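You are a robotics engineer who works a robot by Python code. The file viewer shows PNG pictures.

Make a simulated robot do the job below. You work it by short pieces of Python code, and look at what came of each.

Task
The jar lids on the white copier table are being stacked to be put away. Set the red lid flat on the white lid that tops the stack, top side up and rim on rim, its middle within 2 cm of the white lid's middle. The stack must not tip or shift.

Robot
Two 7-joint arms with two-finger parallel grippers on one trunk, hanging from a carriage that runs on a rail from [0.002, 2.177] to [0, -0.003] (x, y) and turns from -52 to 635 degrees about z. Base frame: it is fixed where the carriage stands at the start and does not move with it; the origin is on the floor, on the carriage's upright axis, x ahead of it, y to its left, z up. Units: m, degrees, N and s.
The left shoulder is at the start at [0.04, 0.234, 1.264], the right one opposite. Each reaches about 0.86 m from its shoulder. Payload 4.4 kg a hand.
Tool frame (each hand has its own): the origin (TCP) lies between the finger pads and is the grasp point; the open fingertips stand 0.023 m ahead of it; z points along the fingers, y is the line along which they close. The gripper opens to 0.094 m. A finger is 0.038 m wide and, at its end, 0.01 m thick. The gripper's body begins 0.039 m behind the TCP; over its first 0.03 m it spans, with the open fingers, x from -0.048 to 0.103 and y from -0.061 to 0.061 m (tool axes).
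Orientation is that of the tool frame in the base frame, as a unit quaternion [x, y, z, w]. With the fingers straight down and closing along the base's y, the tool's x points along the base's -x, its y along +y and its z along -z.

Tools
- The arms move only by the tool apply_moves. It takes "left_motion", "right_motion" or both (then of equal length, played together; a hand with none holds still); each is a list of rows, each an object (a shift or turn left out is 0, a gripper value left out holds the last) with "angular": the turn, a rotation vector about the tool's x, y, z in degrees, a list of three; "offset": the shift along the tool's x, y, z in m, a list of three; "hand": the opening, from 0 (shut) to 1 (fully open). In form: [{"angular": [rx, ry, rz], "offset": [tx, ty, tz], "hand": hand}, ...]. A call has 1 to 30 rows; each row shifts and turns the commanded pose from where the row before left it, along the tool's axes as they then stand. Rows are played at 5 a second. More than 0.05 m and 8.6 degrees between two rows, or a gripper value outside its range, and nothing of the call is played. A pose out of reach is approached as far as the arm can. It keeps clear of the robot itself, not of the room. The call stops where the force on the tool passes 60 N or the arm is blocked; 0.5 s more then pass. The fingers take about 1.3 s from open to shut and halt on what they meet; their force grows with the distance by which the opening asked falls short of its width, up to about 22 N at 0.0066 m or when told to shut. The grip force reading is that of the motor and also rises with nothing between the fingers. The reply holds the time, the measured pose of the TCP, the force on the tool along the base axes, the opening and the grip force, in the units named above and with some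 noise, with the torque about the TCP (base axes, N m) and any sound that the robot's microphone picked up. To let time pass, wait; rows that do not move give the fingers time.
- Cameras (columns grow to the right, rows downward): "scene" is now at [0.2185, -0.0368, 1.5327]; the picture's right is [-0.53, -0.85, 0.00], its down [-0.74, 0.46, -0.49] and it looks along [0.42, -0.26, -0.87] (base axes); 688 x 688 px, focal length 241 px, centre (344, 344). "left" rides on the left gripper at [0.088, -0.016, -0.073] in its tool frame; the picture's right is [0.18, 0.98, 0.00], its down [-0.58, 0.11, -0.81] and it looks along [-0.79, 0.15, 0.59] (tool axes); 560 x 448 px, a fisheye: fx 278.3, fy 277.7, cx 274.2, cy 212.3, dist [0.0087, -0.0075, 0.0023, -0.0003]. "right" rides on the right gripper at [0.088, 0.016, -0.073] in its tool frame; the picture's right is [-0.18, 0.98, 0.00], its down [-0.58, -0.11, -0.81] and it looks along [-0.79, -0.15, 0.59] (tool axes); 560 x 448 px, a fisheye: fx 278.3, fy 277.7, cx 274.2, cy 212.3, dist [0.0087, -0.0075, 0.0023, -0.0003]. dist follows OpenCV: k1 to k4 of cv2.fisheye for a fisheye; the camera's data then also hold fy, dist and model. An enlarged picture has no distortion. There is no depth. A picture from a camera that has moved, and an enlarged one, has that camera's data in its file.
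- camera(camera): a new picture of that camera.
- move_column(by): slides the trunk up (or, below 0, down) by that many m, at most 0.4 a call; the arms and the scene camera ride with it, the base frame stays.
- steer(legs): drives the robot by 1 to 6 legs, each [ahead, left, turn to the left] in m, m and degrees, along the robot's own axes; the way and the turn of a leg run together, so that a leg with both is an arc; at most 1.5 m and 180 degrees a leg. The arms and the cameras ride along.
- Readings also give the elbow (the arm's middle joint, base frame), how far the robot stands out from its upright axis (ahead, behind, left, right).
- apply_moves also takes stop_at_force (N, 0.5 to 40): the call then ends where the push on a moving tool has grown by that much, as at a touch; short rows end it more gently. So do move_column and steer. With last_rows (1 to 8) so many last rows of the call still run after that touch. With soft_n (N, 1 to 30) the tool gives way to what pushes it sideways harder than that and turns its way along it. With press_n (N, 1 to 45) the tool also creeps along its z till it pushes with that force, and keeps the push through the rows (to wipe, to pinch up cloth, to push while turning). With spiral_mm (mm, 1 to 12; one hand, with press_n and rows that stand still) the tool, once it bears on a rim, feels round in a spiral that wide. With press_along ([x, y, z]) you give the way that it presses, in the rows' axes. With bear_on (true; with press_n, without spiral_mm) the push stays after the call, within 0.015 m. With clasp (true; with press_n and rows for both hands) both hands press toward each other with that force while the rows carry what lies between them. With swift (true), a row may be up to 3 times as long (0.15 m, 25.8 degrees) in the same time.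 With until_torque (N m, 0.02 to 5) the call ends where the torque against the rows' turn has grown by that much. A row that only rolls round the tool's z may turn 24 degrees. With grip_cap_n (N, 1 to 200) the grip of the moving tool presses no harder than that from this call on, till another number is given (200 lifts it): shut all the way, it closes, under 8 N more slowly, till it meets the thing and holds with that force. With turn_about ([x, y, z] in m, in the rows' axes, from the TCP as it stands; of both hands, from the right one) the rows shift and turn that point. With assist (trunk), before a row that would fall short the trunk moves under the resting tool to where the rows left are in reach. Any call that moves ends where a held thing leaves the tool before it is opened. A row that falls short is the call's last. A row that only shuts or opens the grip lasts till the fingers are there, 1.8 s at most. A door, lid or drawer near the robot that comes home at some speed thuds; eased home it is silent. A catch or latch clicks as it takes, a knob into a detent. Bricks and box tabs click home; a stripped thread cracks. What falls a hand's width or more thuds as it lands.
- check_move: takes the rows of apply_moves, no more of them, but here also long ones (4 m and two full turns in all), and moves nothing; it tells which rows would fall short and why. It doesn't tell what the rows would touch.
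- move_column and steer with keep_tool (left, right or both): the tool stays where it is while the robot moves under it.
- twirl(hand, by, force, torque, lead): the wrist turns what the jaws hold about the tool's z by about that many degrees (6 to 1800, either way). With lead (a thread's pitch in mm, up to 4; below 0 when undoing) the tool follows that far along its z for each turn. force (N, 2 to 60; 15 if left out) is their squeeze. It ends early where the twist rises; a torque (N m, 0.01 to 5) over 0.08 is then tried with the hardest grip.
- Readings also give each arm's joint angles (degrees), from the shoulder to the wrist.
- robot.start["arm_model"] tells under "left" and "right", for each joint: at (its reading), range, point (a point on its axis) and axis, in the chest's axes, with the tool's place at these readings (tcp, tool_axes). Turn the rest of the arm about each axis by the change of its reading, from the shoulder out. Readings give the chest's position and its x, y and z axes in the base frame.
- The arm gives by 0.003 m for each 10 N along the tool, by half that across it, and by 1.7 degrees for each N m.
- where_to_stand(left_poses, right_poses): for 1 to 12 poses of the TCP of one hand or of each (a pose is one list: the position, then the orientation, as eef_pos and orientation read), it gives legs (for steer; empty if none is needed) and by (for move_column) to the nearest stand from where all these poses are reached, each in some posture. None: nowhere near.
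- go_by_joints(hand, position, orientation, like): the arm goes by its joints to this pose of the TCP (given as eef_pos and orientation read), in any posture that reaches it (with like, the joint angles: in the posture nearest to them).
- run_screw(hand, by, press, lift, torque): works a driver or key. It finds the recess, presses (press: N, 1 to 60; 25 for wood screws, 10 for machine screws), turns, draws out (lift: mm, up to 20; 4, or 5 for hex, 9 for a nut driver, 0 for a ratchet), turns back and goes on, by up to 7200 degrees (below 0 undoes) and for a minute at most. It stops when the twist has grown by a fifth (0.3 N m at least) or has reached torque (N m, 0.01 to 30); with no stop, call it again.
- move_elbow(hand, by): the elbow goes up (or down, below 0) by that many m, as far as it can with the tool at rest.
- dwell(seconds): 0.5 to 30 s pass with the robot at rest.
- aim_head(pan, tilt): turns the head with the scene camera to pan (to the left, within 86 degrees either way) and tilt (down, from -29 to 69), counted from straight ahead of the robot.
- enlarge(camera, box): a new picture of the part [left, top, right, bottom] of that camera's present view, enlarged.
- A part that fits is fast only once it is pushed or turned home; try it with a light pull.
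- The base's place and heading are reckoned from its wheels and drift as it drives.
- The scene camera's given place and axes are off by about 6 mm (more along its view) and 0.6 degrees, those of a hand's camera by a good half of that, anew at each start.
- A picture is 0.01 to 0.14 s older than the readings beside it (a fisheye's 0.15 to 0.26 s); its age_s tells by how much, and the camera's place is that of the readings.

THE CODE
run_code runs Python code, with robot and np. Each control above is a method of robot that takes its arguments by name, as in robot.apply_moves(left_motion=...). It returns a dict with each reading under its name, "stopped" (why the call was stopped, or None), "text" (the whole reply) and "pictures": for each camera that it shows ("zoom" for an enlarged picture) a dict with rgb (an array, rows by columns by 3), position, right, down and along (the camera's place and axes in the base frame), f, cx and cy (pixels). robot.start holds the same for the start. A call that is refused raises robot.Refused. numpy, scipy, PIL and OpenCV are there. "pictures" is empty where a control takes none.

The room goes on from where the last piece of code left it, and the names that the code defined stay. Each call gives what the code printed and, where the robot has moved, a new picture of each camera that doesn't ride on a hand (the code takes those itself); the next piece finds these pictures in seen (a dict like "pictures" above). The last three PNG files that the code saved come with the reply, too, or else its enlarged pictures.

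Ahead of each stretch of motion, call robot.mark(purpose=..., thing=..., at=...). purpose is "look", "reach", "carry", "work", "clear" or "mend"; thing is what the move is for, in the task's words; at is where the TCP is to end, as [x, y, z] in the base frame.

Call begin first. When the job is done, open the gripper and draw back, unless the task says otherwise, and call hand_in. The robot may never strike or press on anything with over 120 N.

Request:
begin()

```text
The code runs in /workdir/runs/start0.
time: 0.0
left_eef_pos: [0.4436, -0.0667, 0.9816]
left_orientation: [0.0, 1.0, 0.0, 0.0]
left_contact_force: [0.0, 0.2, 0.7]
left_moment: [0.0, 0.0, -0.04]
left_width: 0.0939
left_grip_force: 0.1
left_joint angles: [48.1, 1.4, -59.7, 95.7, 46.0, -115.2, 72.2]
left_elbow: [0.328, 0.214, 1.0281]
right_eef_pos: [0.279, -0.3532, 1.0138]
right_orientation: [-0.001, 1.0, 0.001, -0.001]
right_contact_force: [0.5, 0.1, 0.3]
right_moment: [0.01, 0.01, -0.01]
right_width: 0.094
right_grip_force: 0.1
right_joint angles: [6.1, 83.4, -23.0, 143.8, 72.5, -85.6, 56.1]
right_elbow: [0.0747, -0.6062, 1.2112]
trunk travel left (down, up): [-0.481, 0.289]
robot x, y, heading: [0.0042, -0.0007, 0.0]
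stands out: [0.492, 0.094, 0.305, 0.679]
chest position: [0.0001, 0.0001, 1.2645]
chest axes: [[1.0, 0.0, 0.0], [0.0, 1.0, 0.0], [0.0, 0.0, 1.0]]
head pan, tilt: [-32.2, 60.4]
at 0 s; pictures: scene
```

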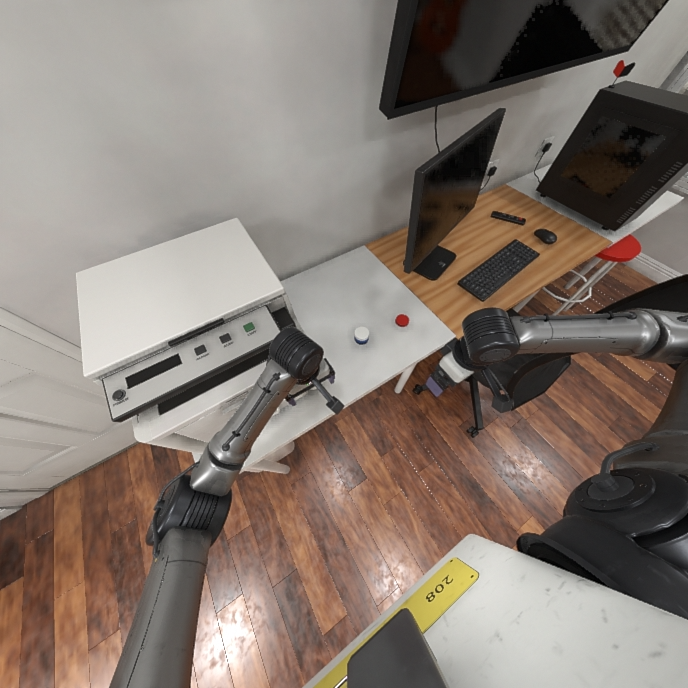

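```python
from PIL import Image
import json
def show(d):
    for k,v in d.items():
        if k not in('rgb',): print(k,v)
print(robot.start.keys())
print(robot.start['arm_model'])
S0=robot.start['pictures']['scene']; show(S0)
z=robot.enlarge(camera='scene',box=[325,275,440,390]); Z0=z['pictures']['zoom']; show(Z0)
Image.fromarray(Z0['rgb']).save('z0.png')
L0=robot.camera(camera='left')['pictures']['left']; R0=robot.camera(camera='right')['pictures']['right']
show(L0);show(R0)
Image.fromarray(L0['rgb']).save('l0.png');Image.fromarray(R0['rgb']).save('r0.png')
```

```text
dict_keys(['stopped', 'text', 'time', 'left_eef_pos', 'left_orientation', 'left_contact_force', 'left_moment', 'left_width', 'left_grip_force', 'left_joint angles', 'left_elbow', 'right_eef_pos', 'right_orientation', 'right_contact_force', 'right_moment', 'right_width', 'right_grip_force', 'right_joint angles', 'right_elbow', 'trunk travel left (down, up)', 'robot x, y, heading', 'stands out', 'chest position', 'chest axes', 'head pan, tilt', 'pictures', 'arm_model'])
{'left': {'at': [48.05, 1.39, -59.74, 95.68, 45.96, -115.17, 72.18], 'range': [[-66.0, 170.0], [-23.0, 147.0], [-147.0, 147.0], [2.0, 144.0], [-164.0, 164.0], [-115.0, 115.0], [-172.0, 172.0]], 'point': [[0.04, 0.1614, 0.0], [0.04, 0.2343, 0.0], [0.1235, 0.2371, -0.0751], [0.3295, 0.2164, -0.239], [0.3826, 0.1247, -0.2144], [0.4439, -0.066, -0.1202], [0.4439, -0.066, -0.1752]], 'axis': [[0.0, -1.0, 0.0], [0.6685, 0.0, 0.7437], [-0.7435, -0.0242, 0.6683], [-0.5683, -0.5038, -0.6506], [-0.2771, 0.8617, -0.4252], [-0.952, -0.3061, 0.0001], [0.0001, -0.0001, 1.0]], 'slides': [False, False, False, False, False, False, False], 'tcp': [0.4439, -0.066, -0.2822], 'tool_axes': [[-1.0, 0.0, 0.0001], [0.0, 1.0, 0.0001], [-0.0001, 0.0001, -1.0]]}, 'right':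 {'at': [6.07, 83.35, -23.02, 143.81, 72.48, -85.59, 56.11], 'range': [[-66.0, 170.0], [-23.0, 147.0], [-147.0, 147.0], [2.0, 144.0], [-164.0, 164.0], [-115.0, 115.0], [-172.0, 172.0]], 'point': [[0.04, -0.1614, 0.0], [0.04, -0.2344, 0.0], [0.0414, -0.3459, -0.0129], [0.0745, -0.6049, -0.0521], [0.1566, -0.5358, -0.0696], [0.2794, -0.3525, -0.0868], [0.2793, -0.3525, -0.1418]], 'axis': [[0.0, -1.0, 0.0], [-0.9944, 0.0, -0.1057], [0.0122, -0.9933, -0.1151], [0.2922, -0.1066, 0.9504], [0.5547, 0.8284, -0.0777], [0.8309, -0.5565, -0.0011], [-0.0014, -0.0001, -1.0]], 'slides': [False, False, False, False, False, False, False], 'tcp': [0.2792, -0.3525, -0.2488], 'tool_axes': [[-1.0, -0.0013, 0.0014], [-0.0013, 1.0, -0.0001], [-0.0014, -0.0001, -1.0]]}}
position [ 0.2185 -0.0368  1.5327]
right [-0.5335 -0.8458  0.    ]
down [-0.7351  0.4637 -0.4946]
along [ 0.4183 -0.2639 -0.8691]
f 241.0
cx 344.0
cy 344.0
age_s 0.131
position [ 0.2185 -0.0368  1.5327]
right [-0.5335 -0.8458  0.    ]
down [-0.7351  0.4637 -0.4946]
along [ 0.4183 -0.2639 -0.8691]
f 1441.6
cx 113.7
cy 412.8
age_s 0.131
position [ 0.3568 -0.0808  1.0535]
right [-1.852e-01  9.827e-01 -8.000e-04]
down [0.5814 0.1103 0.8061]
along [ 0.7922  0.1489 -0.5917]
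f 278.3
cx 274.2
cy 212.3
fy 277.7
dist [ 0.0087 -0.0075  0.0023 -0.0003]
model fisheye
age_s 0.179
position [ 0.1912 -0.3361  1.0875]
right [ 1.835e-01  9.830e-01 -1.000e-04]
down [ 0.5831 -0.1088  0.8051]
along [ 0.7914 -0.1478 -0.5932]
f 278.3
cx 274.2
cy 212.3
fy 277.7
dist [ 0.0087 -0.0075  0.0023 -0.0003]
model fisheye
age_s 0.156
at 0 s; pictures: z0.png, l0.png, r0.png
```

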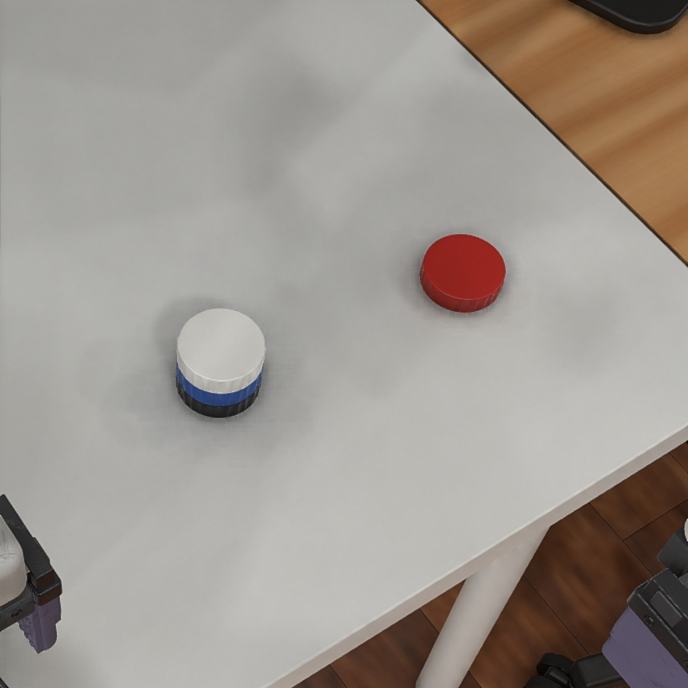

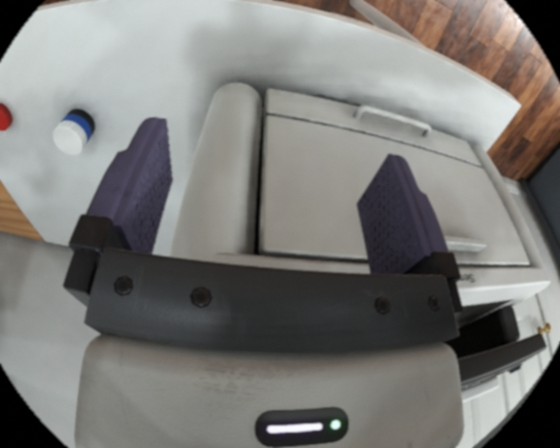

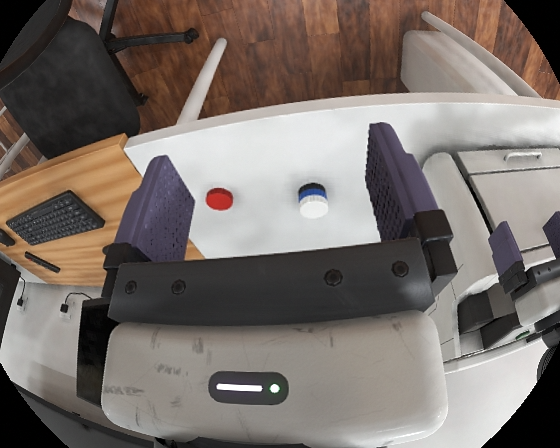

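```python
def zoom(cam,box,name=None):
    p=robot.enlarge(camera=cam,box=box)['pictures']['zoom']
    if name: Image.fromarray(p['rgb']).save(name)
    return p
ZR=zoom('right',[190,140,340,260],'zr.png'); show(ZR); print(ZR['rgb'].shape)
ZL=zoom('left',[0,80,120,176],'zl.png'); show(ZL); print(ZL['rgb'].shape)
ZS=zoom('scene',[345,295,417,367],'zs.png'); show(ZS); print(ZS['rgb'].shape)
```

```text
position [ 0.1912 -0.3361  1.0875]
right [ 1.835e-01  9.830e-01 -1.000e-04]
down [ 0.5831 -0.1088  0.8051]
along [ 0.7914 -0.1478 -0.5932]
f 989.4
cx 315.8
cy 327.1
age_s 0.156
(560, 560, 3)
position [ 0.3568 -0.0808  1.0535]
right [-1.852e-01  9.827e-01 -8.000e-04]
down [0.5814 0.1103 0.8061]
along [ 0.7922  0.1489 -0.5917]
f 504.9
cx 873.6
cy 528.0
age_s 0.179
(560, 560, 3)
position [ 0.2185 -0.0368  1.5327]
right [-0.5335 -0.8458  0.    ]
down [-0.7351  0.4637 -0.4946]
along [ 0.4183 -0.2639 -0.8691]
f 2302.6
cx -9.6
cy 468.2
age_s 0.131
(688, 688, 3)
at 0 s; pictures: zr.png, zl.png, zs.png
```

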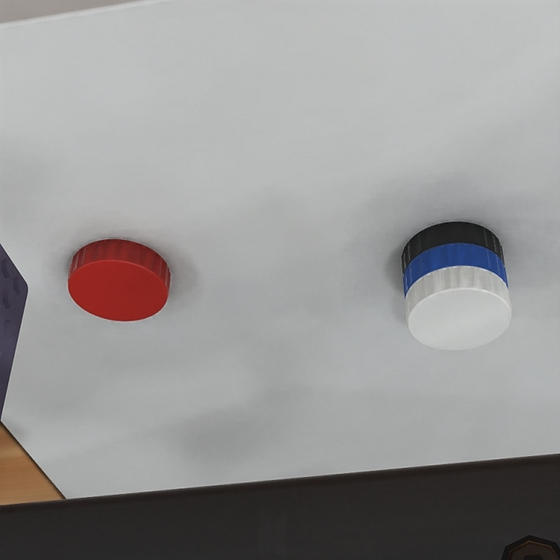

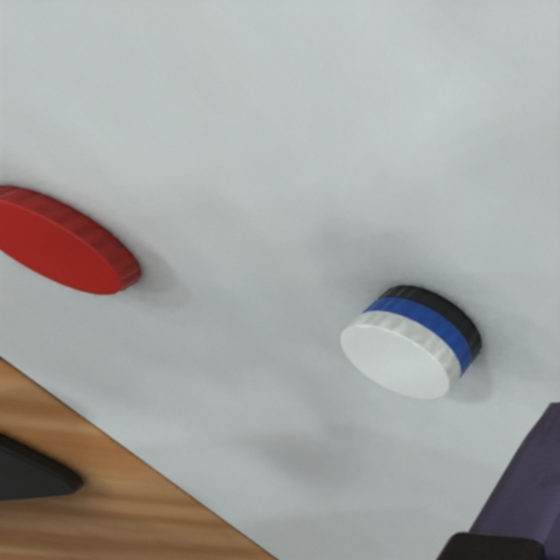

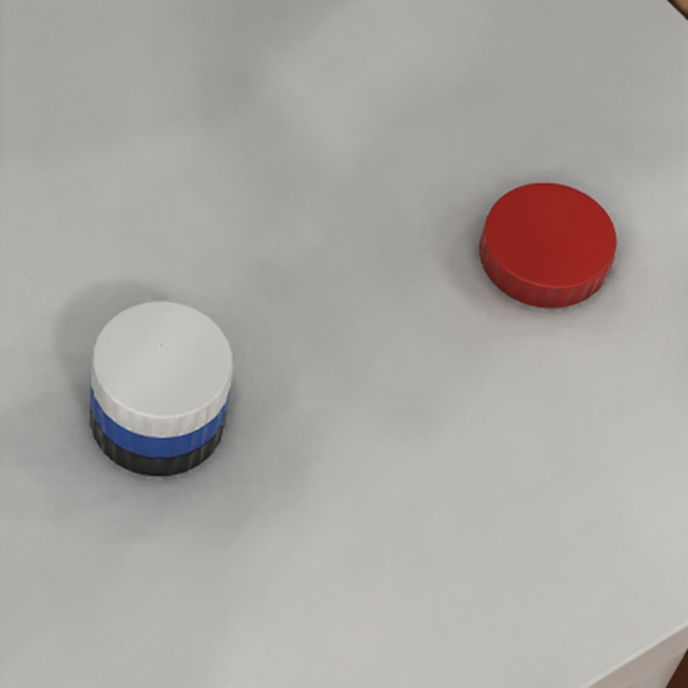

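```python
import cv2
def ray(P,u,v):
    x=(u-P['cx'])/P['f']; y=(v-P['cy'])/P.get('fy',P['f'])
    if P.get('model')=='fisheye':
        K=np.array([[P['f'],0,P['cx']],[0,P['fy'],P['cy']],[0,0,1]])
        x,y=cv2.fisheye.undistortPoints(np.array([[[u,v]]],float),K,np.array(P['dist']))[0,0]
    d=x*np.array(P['right'])+y*np.array(P['down'])+np.array(P['along'])
    return np.array(P['position']),d/np.linalg.norm(d)
def proj(P,X):
    X=np.atleast_2d(X)-np.array(P['position'])
    c=np.stack([X@np.array(P['right']),X@np.array(P['down']),X@np.array(P['along'])],1)
    if P.get('model')=='fisheye':
        K=np.array([[P['f'],0,P['cx']],[0,P['fy'],P['cy']],[0,0,1]])
        return cv2.fisheye.projectPoints(c[None],np.zeros(3),np.zeros(3),K,np.array(P['dist']))[0][0]
    return np.stack([P['cx']+P['f']*c[:,0]/c[:,2],P['cy']+P['f']*c[:,1]/c[:,2]],1)
def tri(rs):
    A=np.zeros((3,3));b=np.zeros(3)
    for o,d in rs:
        M=np.eye(3)-np.outer(d,d);A+=M;b+=M@o
    X=np.linalg.solve(A,b)
    return X,[round(float(np.linalg.norm(np.cross(X-o,d))),4) for o,d in rs]
def onz(P,u,v,z):
    o,d=ray(P,u,v);return o+d*(z-o[2])/d[2]
print(tri([ray(ZS,162,359),ray(ZR,459,319),ray(ZL,396,362)]))
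print(tri([ray(ZS,162,359),ray(ZR,459,319)]))
print(tri([ray(ZR,459,319),ray(ZL,396,362)]))
print(tri([ray(ZS,550,235),ray(ZR,118,290)]))
print(tri([ray(ZS,550,235),ray(ZR,118,290),ray(ZL,50,247)]))
```

```text
(array([ 0.58890104, -0.33767196,  0.7913846 ]), [0.0093, 0.0023, 0.0087])
(array([ 0.57499992, -0.3379195 ,  0.80404504]), [0.0005, 0.0005])
(array([ 0.60163407, -0.33831149,  0.7841898 ]), [0.0005, 0.0005])
(array([ 0.54881296, -0.5045012 ,  0.78526683]), [0.003, 0.003])
(array([ 0.56901054, -0.51518924,  0.76172747]), [0.0116, 0.0042, 0.0084])
at 0 s; pictures: none, as the robot has not moved
```

```python
from scipy.spatial.transform import Rotation as Rot, Slerp
for n,(u,v) in dict(monbase1=(416,270),monbase2=(434,280),monbase3=(456,254),corner=(455,335),back=(365,245),frontL=(135,437)).items():
    print(n,onz(S0,u,v,0.745).round(3))
o1,d1=ray(S0,415,172);o2,d2=ray(S0,406,271)
for zz in (0.8,0.85,0.9): 
    p=onz(S0,406,271,zz); r=np.linalg.norm(p[:2]-o1[:2]); print(p.round(3),(o1+d1*r/np.linalg.norm(d1[:2])).round(3))
def rows_from(poses,p0,R0_,hands=None):
    rows=[];p=np.array(p0,float);R=R0_
    for i,(pn,Rn) in enumerate(poses):
        r={'offset':R.inv().apply(np.array(pn)-p).tolist(),'angular':(R.inv()*Rn).as_rotvec(degrees=True).tolist()}
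        if hands is not None and hands[i] is not None: r['hand']=float(hands[i])
        rows.append(r);p=np.array(pn,float);R=Rn
    return rows
Rdown=Rot.from_quat([0,1,0,0])
def Ryaw(a): return Rot.from_euler('z',a,degrees=True)*Rdown
p0=np.array(robot.start['right_eef_pos']);Rs=Rot.from_quat(robot.start['right_orientation'])
for yaw in (0,-20,20):
    R=Ryaw(yaw)
    poses=[([0.55,-0.51,0.88],R),([0.57,-0.515,0.76],R),([0.57,-0.515,0.85],R),([0.60,-0.338,0.85],R),([0.60,-0.338,0.805],R)]
    print(yaw,robot.check_move(right_motion=rows_from(poses,p0,Rs))['text'])
print(robot.where_to_stand(right_poses=[list(p)+[0,1,0,0] for p,_ in poses])['text'])
```

```text
monbase1 [ 0.751 -0.761  0.745]
monbase2 [ 0.661 -0.787  0.745]
monbase3 [ 0.731 -0.992  0.745]
corner [ 0.404 -0.658  0.745]
back [ 1.015 -0.661  0.745]
frontL [0.662 0.445 0.745]
[ 0.732 -0.67   0.8  ] [ 0.774 -0.634  1.168]
[ 0.697 -0.627  0.85 ] [ 0.736 -0.593  1.193]
[ 0.662 -0.584  0.9  ] [ 0.698 -0.552  1.218]
0 every row is in reach
-20 every row is in reach
20 every row is in reach
legs: [[0.0, 0.0, 15.0]]
by: -0.3
at 0 s; pictures: scene
```

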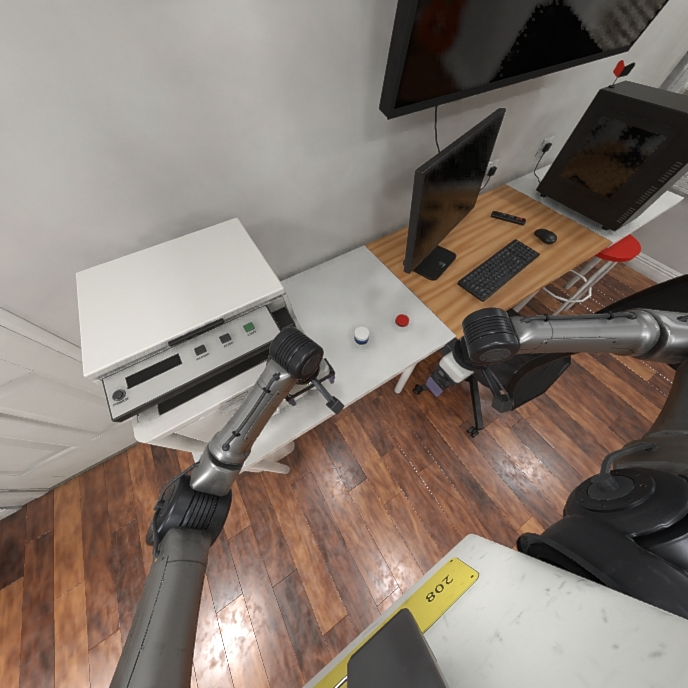

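```python
def ease(n):
    t=np.arange(1,n+1)/n; return 0.5-0.5*np.cos(np.pi*t)
def brief(r):
    for k in ('stopped','time','right_eef_pos','right_orientation','right_contact_force','right_moment','right_width','right_grip_force','right_joint angles','right_elbow','chest position','left_eef_pos'): print(k,r.get(k))
tgt=np.array([0.55,-0.508,0.865]); ctrl=np.array([0.50,-0.48,1.0])
ss=ease(14); sl=Slerp([0,1],Rot.concatenate([Rs,Rdown]))
poses=[((1-s)**2*p0+2*s*(1-s)*ctrl+s*s*tgt,sl(min(s,1))) for s in ss]
rows=rows_from(poses,p0,Rs)
print(max(np.linalg.norm(r['offset']) for r in rows))
c=robot.check_move(right_motion=rows)['text'];print(c)
if 'every row is in reach' in c:
    robot.mark(purpose='reach',thing='red lid',at=tgt.tolist())
    r1=robot.apply_moves(right_motion=rows); brief(r1)
    cmd_p=tgt.copy();cmd_R=Rdown
    R1=robot.camera(camera='right')['pictures']['right'];show(R1)
    Image.fromarray(R1['rgb']).resize((1120,896),Image.LANCZOS).save('r1.png')
```

```text
0.04146546709974677
every row is in reach
stopped None
time 3.3
right_eef_pos [0.5508, -0.5078, 0.8672]
right_orientation [-0.001, 1.0, 0.001, -0.001]
right_contact_force [-0.1, 0.3, -0.2]
right_moment [0.0, 0.01, -0.04]
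right_width 0.094
right_grip_force 0.0
right_joint angles [38.5, 47.2, -35.7, 64.8, 56.3, -85.9, 2.6]
right_elbow [0.2304, -0.498, 1.0698]
chest position [0.0001, 0.0001, 1.2645]
left_eef_pos [0.4436, -0.0668, 0.9816]
position [ 0.4638 -0.4904  0.9402]
right [1.821e-01 9.833e-01 1.000e-04]
down [ 0.5834 -0.1082  0.8048]
along [ 0.7914 -0.1466 -0.5935]
f 278.3
cx 274.2
cy 212.3
fy 277.7
dist [ 0.0087 -0.0075  0.0023 -0.0003]
model fisheye
age_s 0.161
at 3 s; pictures: scene, r1.png
```

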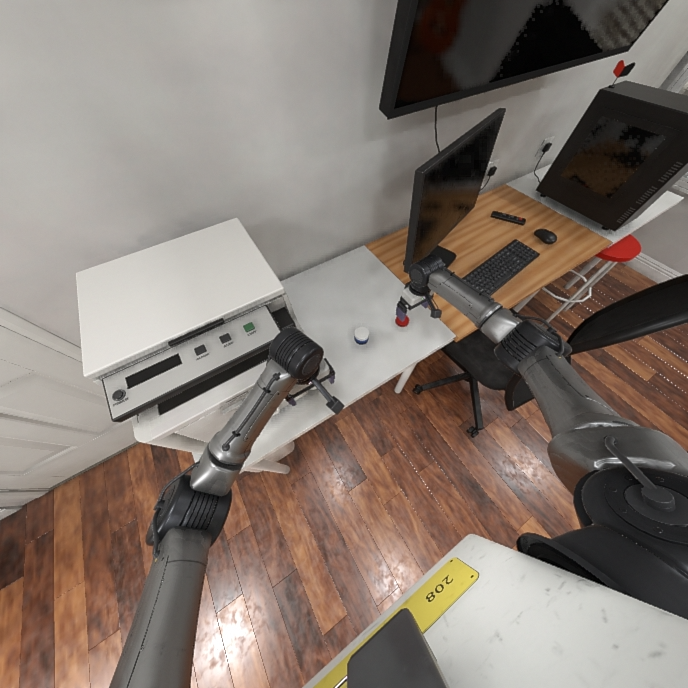

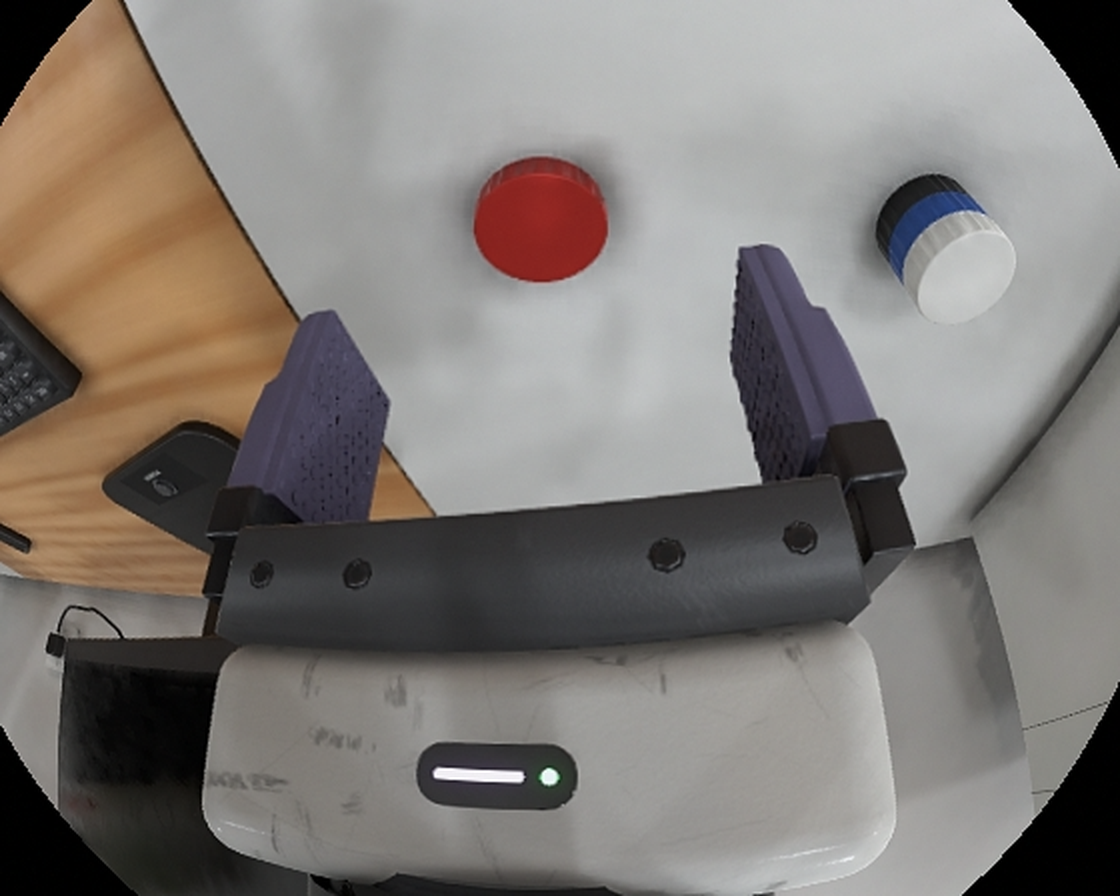

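```python
ZR1=zoom('right',[220,60,320,160],'zr1.png');ZW1=zoom('right',[423,74,523,174],'zw1.png');show(ZR1);show(ZW1)
print(tri([ray(ZR,118,290),ray(R1,270.5,113.5)]))
print(tri([ray(ZR,459,319),ray(R1,483,138)]))
ZF1=zoom('right',[130,100,430,280],'zf1.png');show(ZF1)
```

```text
position [ 0.4638 -0.4904  0.9402]
right [1.821e-01 9.833e-01 1.000e-04]
down [ 0.5834 -0.1082  0.8048]
along [ 0.7914 -0.1466 -0.5935]
f 1309.9
cx 302.7
cy 809.6
age_s 0.161
position [ 0.4638 -0.4904  0.9402]
right [1.821e-01 9.833e-01 1.000e-04]
down [ 0.5834 -0.1082  0.8048]
along [ 0.7914 -0.1466 -0.5935]
f 676.4
cx -402.5
cy 599.7
age_s 0.161
(array([ 0.58039913, -0.51575355,  0.75722055]), [0.001, 0.001])
(array([ 0.60367351, -0.33861799,  0.78255595]), [0.0006, 0.0006])
position [ 0.4638 -0.4904  0.9402]
right [1.821e-01 9.833e-01 1.000e-04]
down [ 0.5834 -0.1082  0.8048]
along [ 0.7914 -0.1466 -0.5935]
f 439.5
cx 266.4
cy 324.5
age_s 0.161
at 3 s; pictures: zr1.png, zw1.png, zf1.png
```

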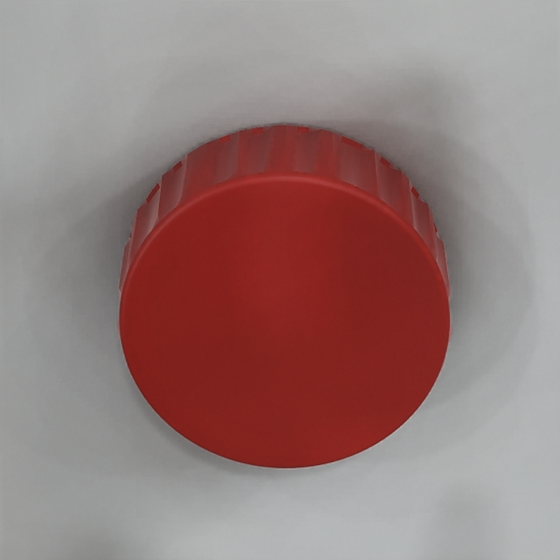

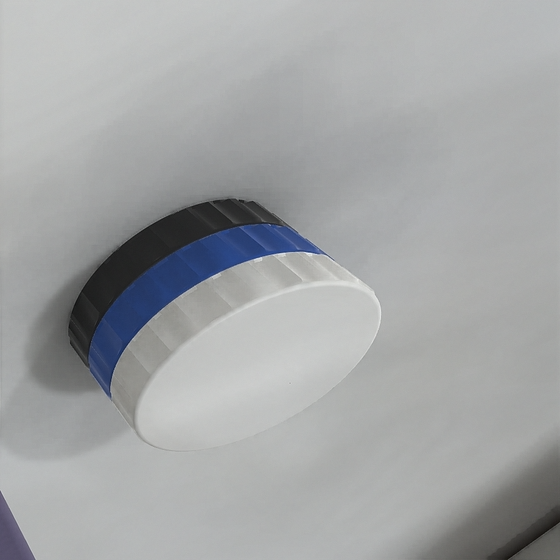

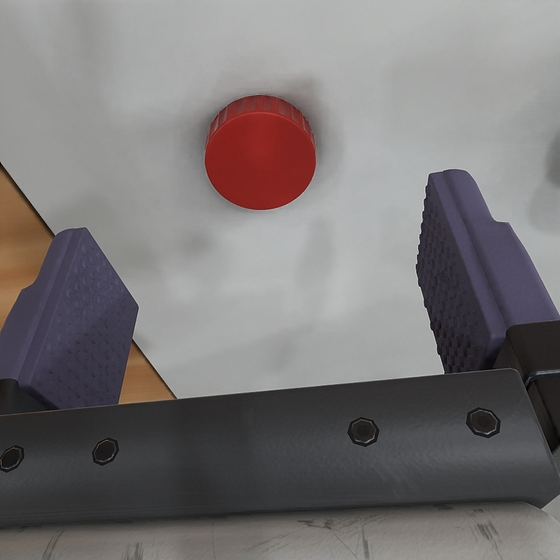

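```python
from scipy.optimize import least_squares
def redmask(P):
    a=P['rgb'].astype(float); m=((a[...,0]>1.6*a[...,1])&(a[...,0]>1.6*a[...,2])&(a[...,0]>50)&(a[...,1]<1.25*a[...,2]+6)).astype(np.uint8)
    n,l,st,_=cv2.connectedComponentsWithStats(m); k=1+np.argmax(st[1:,4]); return (l==k).astype(np.uint8)
def bluemask(P):
    a=P['rgb'].astype(float); m=((a[...,2]>1.6*a[...,0])&(a[...,2]>a[...,0]+30)&(a[...,1]>a[...,0]+8)).astype(np.uint8)
    n,l,st,_=cv2.connectedComponentsWithStats(m); k=1+np.argmax(st[1:,4]); return (l==k).astype(np.uint8)
def cont(m,n=60):
    c=max(cv2.findContours(m,cv2.RETR_EXTERNAL,cv2.CHAIN_APPROX_NONE)[0],key=len)[:,0].astype(float)
    c=c[(c.min(1)>2)&(c.max(1)<m.shape[0]-3)]
    return c[np.linspace(0,len(c)-1,n).astype(int)]+0.5
th=np.linspace(0,2*np.pi,120,endpoint=False)
def circ(x,y,z,r): return np.stack([x+r*np.cos(th),y+r*np.sin(th),z+0*th],1)
from scipy.spatial import ConvexHull
def hulld(pts,q):
    e=ConvexHull(pts).equations; return (q@e[:,:2].T+e[:,2]).max(1)
def adj(P,e):
    M=np.stack([P['right'],P['down'],P['along']],1); M2=M@Rot.from_rotvec(e[3:],degrees=True).as_matrix()
    Q=dict(P);Q['position']=np.array(P['position'])+M@e[:3]/1000;Q['right'],Q['down'],Q['along']=M2.T;return Q
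reds=[('r',ZR),('r',ZR1),('s',ZS),('l',ZL)]; blues=[('r',ZR),('r',ZW1),('s',ZS),('l',ZL)]
rc=[cont(redmask(P)) for _,P in reds]; bc=[cont(bluemask(P)) for _,P in blues]
wt=[('r',ZW1,[(381,312),(180,451),(146,443),(300,412),(360,359)]),('r',ZR,[(455,350),(511,314),(420,341)]),('s',ZS,[(162,301),(232,355),(94,355)]),('l',ZL,[(341,340),(425,399)])]
def resid(x):
    xr,yr,xs,ys,zt,h,r,hr,rr=x[:9]/1000; E={'r':x[9:15],'s':x[15:21],'l':x[21:27]};out=[]
    for (c,P),q in zip(reds,rc):
        Q=adj(P,E[c]); out+=list((hulld(proj(Q,np.vstack([circ(xr,yr,zt,rr),circ(xr,yr,zt+hr,rr)])),q)+0.5)/3)
    for (c,P),q in zip(blues,bc):
        Q=adj(P,E[c]); d1=hulld(proj(Q,circ(xs,ys,zt+h,r)),q)+.5; d2=hulld(proj(Q,circ(xs,ys,zt+2*h,r)),q)-.5; d3=hulld(proj(Q,np.vstack([circ(xs,ys,zt+h,r),circ(xs,ys,zt+2*h,r)])),q)+.5
        out+=list(np.where(abs(d3)<abs(d2),d3,d2)/3)
    for c,P,q in wt:
        Q=adj(P,E[c]); out+=list(hulld(proj(Q,circ(xs,ys,zt+3*h,r)),np.array(q,float))/3)
    for c,s in(('r',.55),('s',1),('l',.55)):
        out+=list(E[c][:3]/(np.array([4,4,7])*s))+list(E[c][3:]/(.45*s))
    return np.array(out)
x0=np.r_[580,-516,603,-338,740,15,27,15,27,np.zeros(18)]
sol=least_squares(resid,x0,loss='soft_l1',diff_step=None,x_scale=1)
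np.set_printoptions(suppress=True,precision=4)
print(sol.x[:9].round(1));print(sol.x[9:].reshape(3,6).round(2));print(np.sqrt(np.diag(np.linalg.inv(sol.jac.T@sol.jac)))[:9].round(1),sol.cost)
# finger tip corners check
tp=np.array(r1['right_eef_pos']);Rt=Rot.from_quat(r1['right_orientation'])
for X in ([.019,.047,.023],[-.019,.047,.023],[.019,-.047,.023],[-.019,-.047,.023]):
    print(X,proj(ZF1,tp+Rt.apply(X)).round(1),proj(adj(ZF1,sol.x[9:15]),tp+Rt.apply(X)).round(1))
xr,yr,xs,ys,zt,h,r,hr,rr=sol.x[:9]/1000
ims=[]
for P in (ZR1,ZW1):
    im=P['rgb'].copy();Q=adj(P,sol.x[9:15])
    for C in [circ(xr,yr,zt,rr),circ(xr,yr,zt+hr,rr)]+[circ(xs,ys,zt+k*h,r) for k in range(4)]:
        for u,v in proj(Q,C):
            if abs(u)<5000 and abs(v)<5000: cv2.circle(im,(int(u),int(v)),1,(0,255,0),-1)
    ims.append(im)
Image.fromarray(np.hstack(ims)).save('fit.png')
```

```text
[ 580.6 -512.4  600.5 -332.3  743.2   14.7   26.7   13.9   26.7]
[[ 0.23  0.08 -7.53  0.03  0.54  0.18]
 [-1.99 -1.9   1.27  0.35 -1.17  0.07]
 [-0.59 -0.77  1.64 -0.01  0.26 -0.15]]
[3.9 1.8 3.8 1.7 3.5 0.2 0.2 0.4 0.2] 12.829404556855899
[0.019, 0.047, 0.023] [[437.9 155.9]] [[420.4 167.1]]
[-0.019, 0.047, 0.023] [[422.6 264.3]] [[408.9 267.2]]
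[0.019, -0.047, 0.023] [[ 80.3 212.6]] [[ 85.3 219.3]]
[-0.019, -0.047, 0.023] [[138.  299.5]] [[138.9 301.1]]
at 3 s; pictures: fit.png
```

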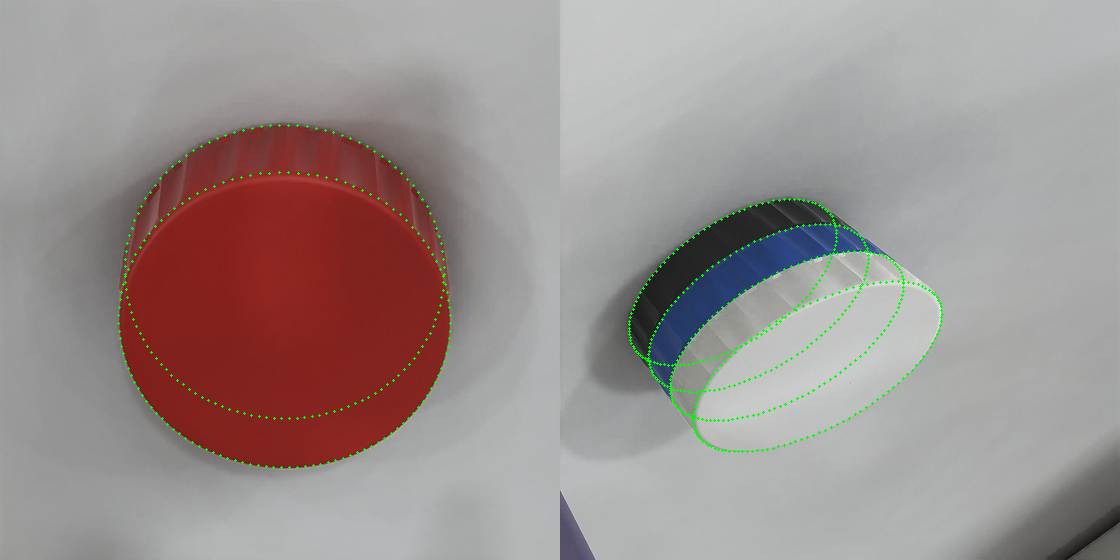

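```python
tips=np.array([(430,174),(417,266),(86,228),(139,305)],float)
def resid2(x):
    w=x[27]/1000
    X=tp+Rt.apply([[w,.047,.023],[-w,.047,.023],[w,-.047,.023],[-w,-.047,.023]])
    return np.r_[resid(x[:27]),((proj(adj(ZF1,x[9:15]),X)-tips)/3).ravel()]
sol=least_squares(resid2,np.r_[sol.x[:27],17],loss='soft_l1')
print(sol.x[:9].round(1));print(sol.x[9:27].reshape(3,6).round(2),sol.x[27],sol.cost,sol.fun[-8:]*3)
xr,yr,xs,ys,zt,h,r,hr,rr=sol.x[:9]/1000
pa=np.array(r1['right_eef_pos']); tgt=np.array([xr,yr,0.795]); ctrl=np.array([xr,yr,0.835])
assert abs(xr-.581)<.006 and abs(yr+.514)<.005
ss=ease(6)
poses=[((1-s)**2*pa+2*s*(1-s)*ctrl+s*s*tgt,Rdown) for s in ss]
rows=rows_from(poses,pa,Rdown,hands=[1-0.18*s for s in ss])
robot.mark(purpose='reach',thing='red lid',at=[float(xr),float(yr),0.768])
r2=robot.apply_moves(right_motion=rows);brief(r2)
R2=robot.camera(camera='right')['pictures']['right']
Image.fromarray(R2['rgb']).resize((1120,896),Image.LANCZOS).save('r2.png')
u,v=proj(R2,[xr,yr,zt+.007])[0]; ZR2=zoom('right',[int(u-70),int(v-70),int(u+70),int(v+70)],'zr2.png');show(ZR2)
```

```text
[ 582.2 -513.8  602.2 -333.5  739.6   14.7   26.8   13.9   26.7]
[[-0.99 -1.69 -4.05  0.03  0.56  0.22]
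 [-1.62 -2.21  4.06  0.33 -1.19  0.11]
 [-1.49 -1.66  3.01  0.01  0.36 -0.08]] 17.49958184961193 14.481305590676426 [-0.7091  0.0486 -0.4399  1.956   1.1689 -1.2709 -1.2825 -2.0061]
stopped None
time 5.0
right_eef_pos [0.5815, -0.5137, 0.7945]
right_orientation [0.0, 1.0, -0.001, 0.002]
right_contact_force [0.9, 0.8, 0.5]
right_moment [-0.04, 0.0, -0.02]
right_width 0.0782
right_grip_force 0.0
right_joint angles [45.0, 36.2, -38.0, 38.5, 52.3, -74.7, -9.3]
right_elbow [0.2814, -0.4394, 1.0597]
chest position [0.0001, 0.0001, 1.2645]
left_eef_pos [0.4436, -0.0668, 0.9816]
position [ 0.4939 -0.497   0.8674]
right [ 0.1817  0.9834 -0.0016]
down [ 0.5794 -0.1057  0.8082]
along [ 0.7946 -0.1478 -0.5889]
f 959.4
cx 284.7
cy 609.5
age_s 0.163
at 5 s; pictures: scene, r2.png, zr2.png
```

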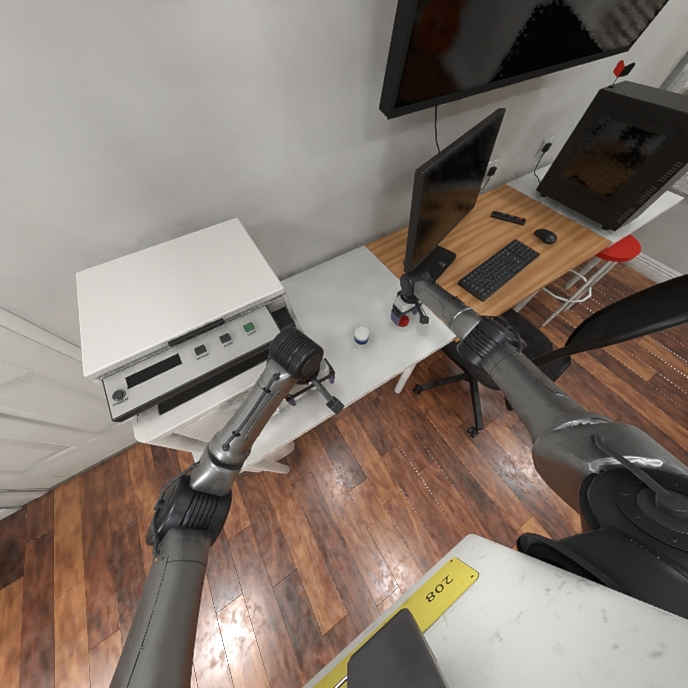

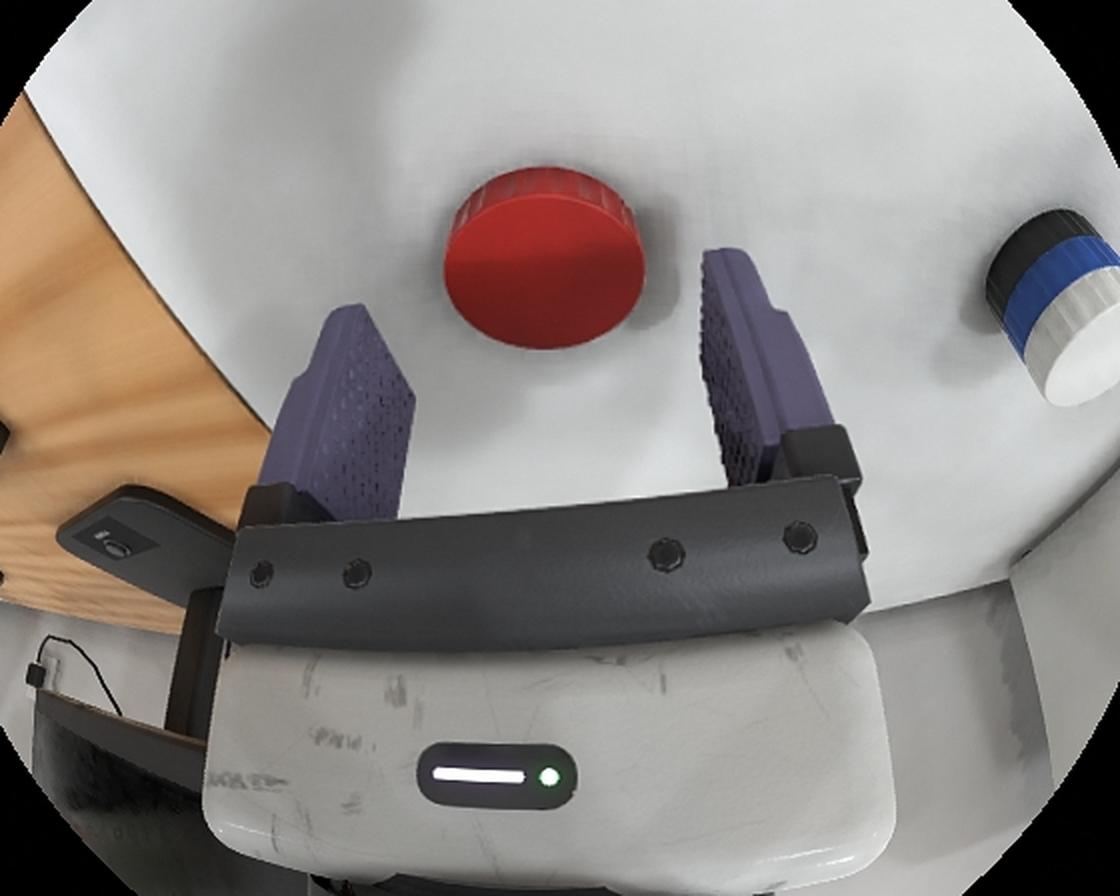

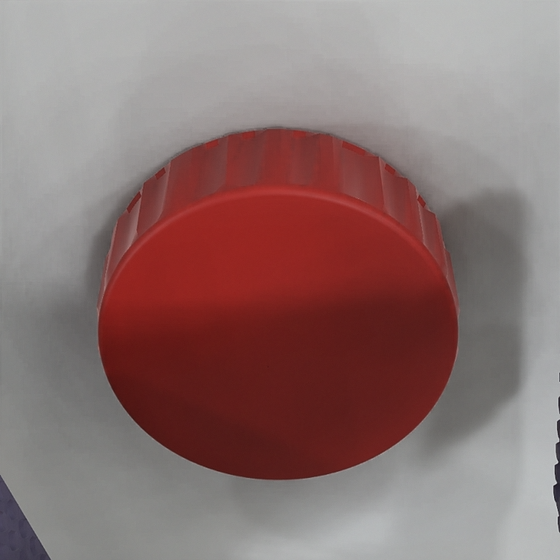

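```python
reds.append(('r',ZR2));rc.append(cont(redmask(ZR2)))
sol=least_squares(resid2,sol.x,loss='soft_l1')
print(sol.x[:9].round(1));print(sol.x[9:27].reshape(3,6).round(2),sol.x[27],sol.cost,sol.fun[-8:]*3)
print(np.sqrt(np.diag(np.linalg.inv(sol.jac.T@sol.jac)))[:9].round(1))
xr,yr,xs,ys,zt,h,r,hr,rr=sol.x[:9]/1000
pa=np.array(r2['right_eef_pos'])
print(robot.check_move(right_motion=rows_from([([xr,yr,zt+.024],Rdown),([xr,yr,.84],Rdown),([xs,ys,.84],Rdown),([xs,ys,.80],Rdown)],pa,Rdown))['text'])
```

```text
[ 583.3 -514.1  602.6 -332.4  737.    14.9   26.9   13.9   27. ]
[[-1.08 -1.13 -3.39  0.29  0.65 -0.04]
 [-1.47 -1.19 -0.06  0.28 -1.28 -0.11]
 [-0.1  -2.73  1.63  0.06  0.63 -0.17]] 17.345457933679818 29.218792673428624 [ 0.2626  0.5735  0.07    2.3748  0.7056 -2.1196 -2.3262 -2.5715]
[1.1 0.5 1.1 0.6 1.2 0.2 0.1 0.3 0.1]
every row is in reach
at 5 s; pictures: scene
```

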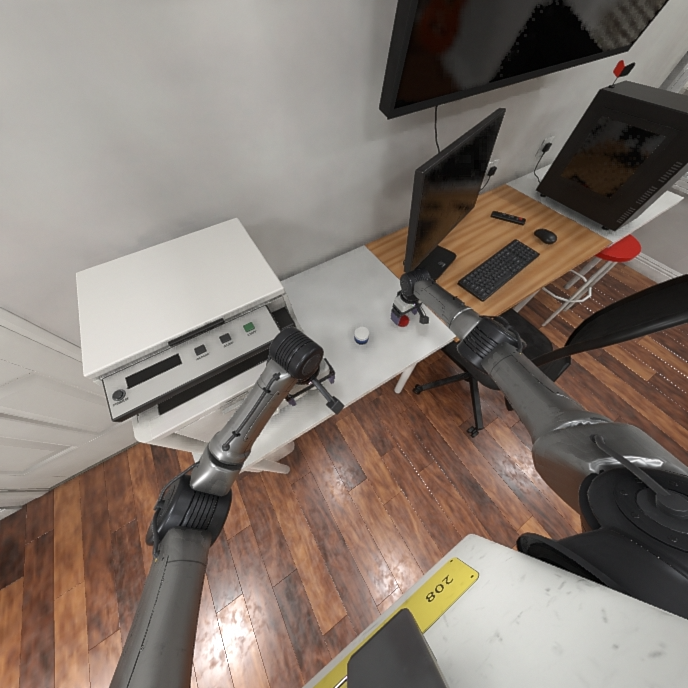

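```python
tgt=np.array([xr,yr,0.7632])
poses=[(pa+(tgt-pa)*s,Rdown) for s in (0.16,0.36,0.56,0.74,0.88,0.96,1.0)]
robot.mark(purpose='reach',thing='red lid',at=tgt.tolist())
r3=robot.apply_moves(right_motion=rows_from(poses,pa,Rdown),stop_at_force=4);brief(r3)
if r3['stopped'] is None and abs(r3['right_contact_force'][2])<2.5:
    r4=robot.apply_moves(right_motion=[{'hand':0.0}],grip_cap_n=12);brief(r4)
R4=robot.camera(camera='right')['pictures']['right']
Image.fromarray(R4['rgb']).resize((1120,896),Image.LANCZOS).save('r4.png')
ZS4=zoom('scene',[335,270,450,385],'zs4.png')
```

```text
stopped None
time 6.9
right_eef_pos [0.5823, -0.5144, 0.7649]
right_orientation [0.0, 1.0, -0.001, 0.002]
right_contact_force [-0.5, 0.2, 0.0]
right_moment [-0.01, 0.01, -0.01]
right_width 0.0782
right_grip_force 0.1
right_joint angles [48.4, 30.9, -38.2, 24.1, 51.6, -68.4, -15.8]
right_elbow [0.3018, -0.4105, 1.065]
chest position [-0.0, 0.0001, 1.2645]
left_eef_pos [0.4434, -0.0667, 0.9815]
stopped None
time 8.7
right_eef_pos [0.5824, -0.5145, 0.7649]
right_orientation [0.0, 1.0, -0.001, 0.002]
right_contact_force [0.3, -0.7, 0.3]
right_moment [-0.01, -0.01, 0.02]
right_width 0.0526
right_grip_force 10.4
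right_joint angles [48.4, 30.9, -38.2, 24.1, 51.6, -68.3, -15.8]
right_elbow [0.3018, -0.4105, 1.065]
chest position [0.0001, 0.0001, 1.2645]
left_eef_pos [0.4436, -0.0667, 0.9816]
at 9 s; pictures: scene, r4.png, zs4.png
```

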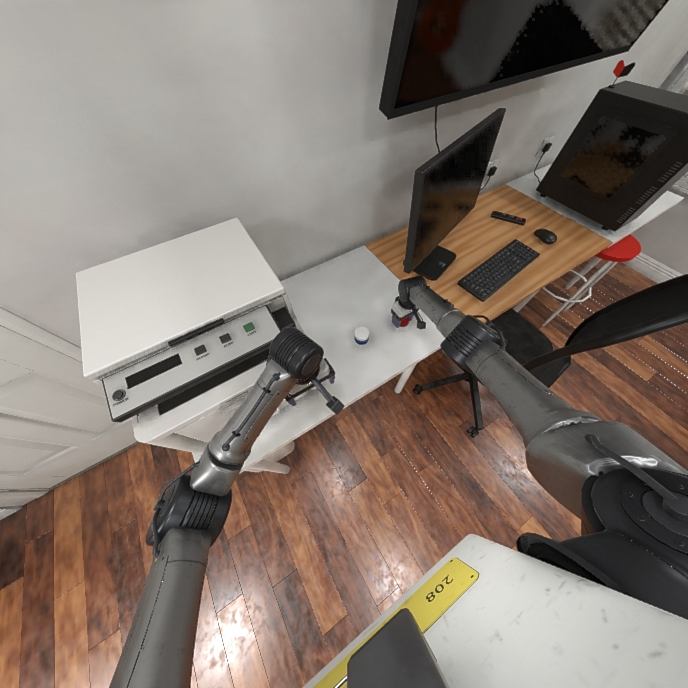

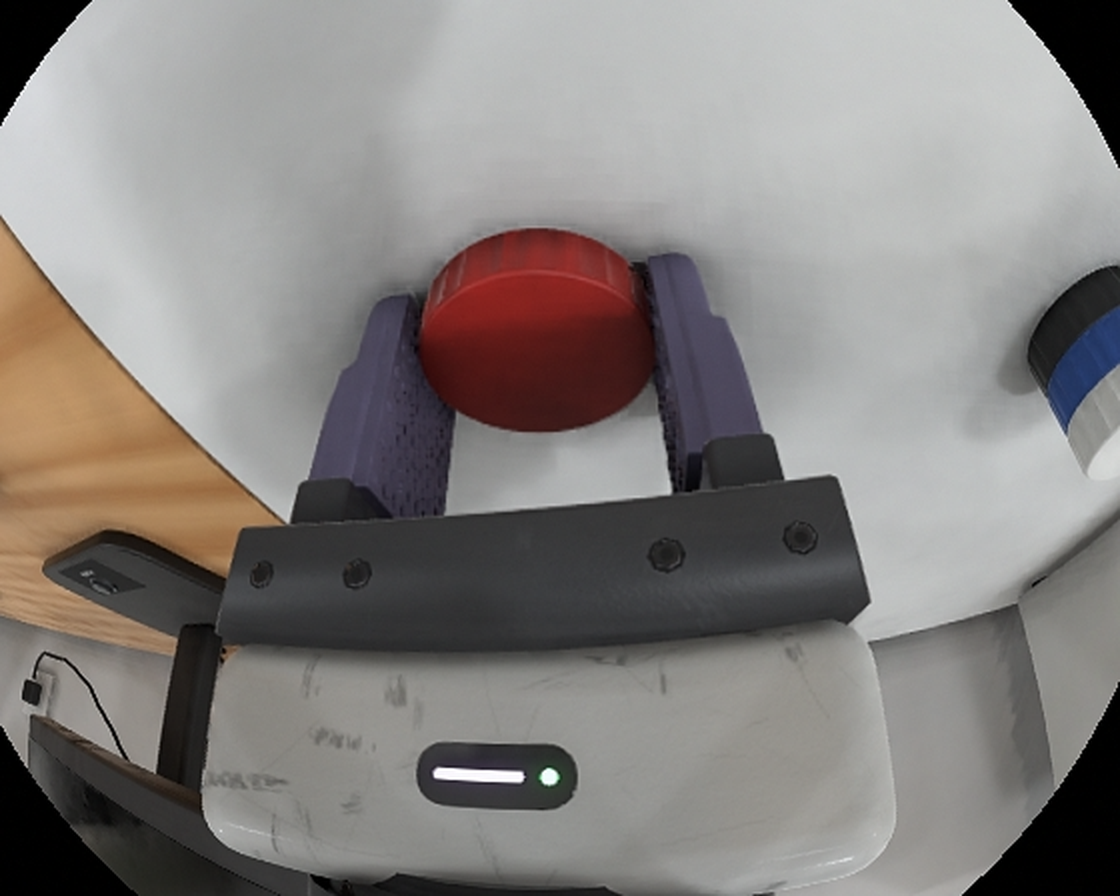

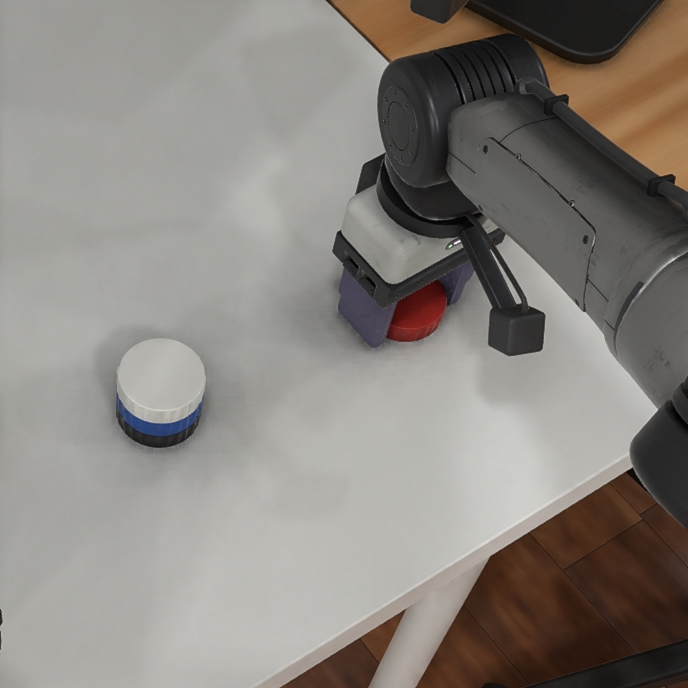

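```python
box=[190,85,350,245]
ZR4=zoom('right',box)
Er=sol.x[9:15]
def fitred(P,x0):
    q=cont(redmask(P),120);Q=adj(P,Er)
    f=lambda x:hulld(proj(Q,np.vstack([circ(x[0]/1e3,x[1]/1e3,x[2]/1e3,rr),circ(x[0]/1e3,x[1]/1e3,x[2]/1e3+hr,rr)])),q)+.5
    s=least_squares(f,np.array(x0)*1e3,loss='soft_l1');s=least_squares(f,s.x,loss='cauchy');return s.x/1e3,np.median(abs(s.fun))
lid4,e=fitred(ZR4,[xr,yr,zt]);pa=np.array(r4['right_eef_pos']);print(lid4,e,lid4-pa)
print('copier corner',onz(R0,425,165,zt),onz(R1,490,258,zt))
tgt=np.array([xs-0.001,ys,0.832])
c1=pa+[0,0,0.115];c2=tgt+[0,-0.03,0.045]
ss=ease(14)
poses=[((1-s)**3*pa+3*s*(1-s)**2*c1+3*s*s*(1-s)*c2+s**3*tgt,Rdown) for s in ss]
print(np.array([p for p,_ in poses]))
rows=rows_from(poses,pa,Rdown)
c=robot.check_move(right_motion=rows)['text'];print(c)
if 'every row is in reach' in c:
    robot.mark(purpose='carry',thing='red lid',at=[float(xs),float(ys),0.809])
    r5=robot.apply_moves(right_motion=rows);brief(r5)
    R5=robot.camera(camera='right')['pictures']['right']
    Image.fromarray(R5['rgb']).resize((1120,896),Image.LANCZOS).save('r5.png')
    ZR5=zoom('right',[180,45,360,225],'zr5.png');show(ZR5)
    ZS5=zoom('scene',[325,290,400,365],'zs5.png')
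```

```text
[ 0.5827 -0.5149  0.7385] 0.7991448635239209 [ 0.0003 -0.0004 -0.0264]
copier corner [ 0.5626 -0.1156  0.737 ] [ 0.9871 -0.1066  0.737 ]
[[ 0.5824 -0.5144  0.7692]
 [ 0.5825 -0.5134  0.7811]
 [ 0.583  -0.5094  0.7984]
 [ 0.5842 -0.5002  0.8178]
 [ 0.5861 -0.4842  0.8359]
 [ 0.5888 -0.4617  0.85  ]
 [ 0.592  -0.4347  0.8584]
 [ 0.5951 -0.4067  0.8609]
 [ 0.5978 -0.381   0.8584]
 [ 0.5998 -0.3605  0.8524]
 [ 0.6009 -0.3462  0.8451]
 [ 0.6014 -0.3378  0.8384]
 [ 0.6016 -0.3336  0.8337]
 [ 0.6016 -0.3324  0.832 ]]
every row is in reach
stopped None
time 11.8
right_eef_pos [0.6023, -0.3321, 0.829]
right_orientation [0.0, 1.0, -0.001, 0.002]
right_contact_force [0.1, 0.2, 0.1]
right_moment [-0.02, 0.01, 0.0]
right_width 0.0526
right_grip_force 10.5
right_joint angles [42.8, 29.6, -41.7, 62.1, 46.3, -86.2, 16.3]
right_elbow [0.2863, -0.399, 1.0316]
chest position [0.0001, 0.0002, 1.2647]
left_eef_pos [0.4435, -0.0667, 0.9816]
position [ 0.5141 -0.3165  0.9025]
right [ 0.1836  0.983  -0.0002]
down [ 0.5787 -0.1079  0.8083]
along [ 0.7946 -0.1485 -0.5887]
f 728.9
cx 294.0
cy 524.3
age_s 0.183
at 12 s; pictures: scene, r5.png, zr5.png, zs5.png
```

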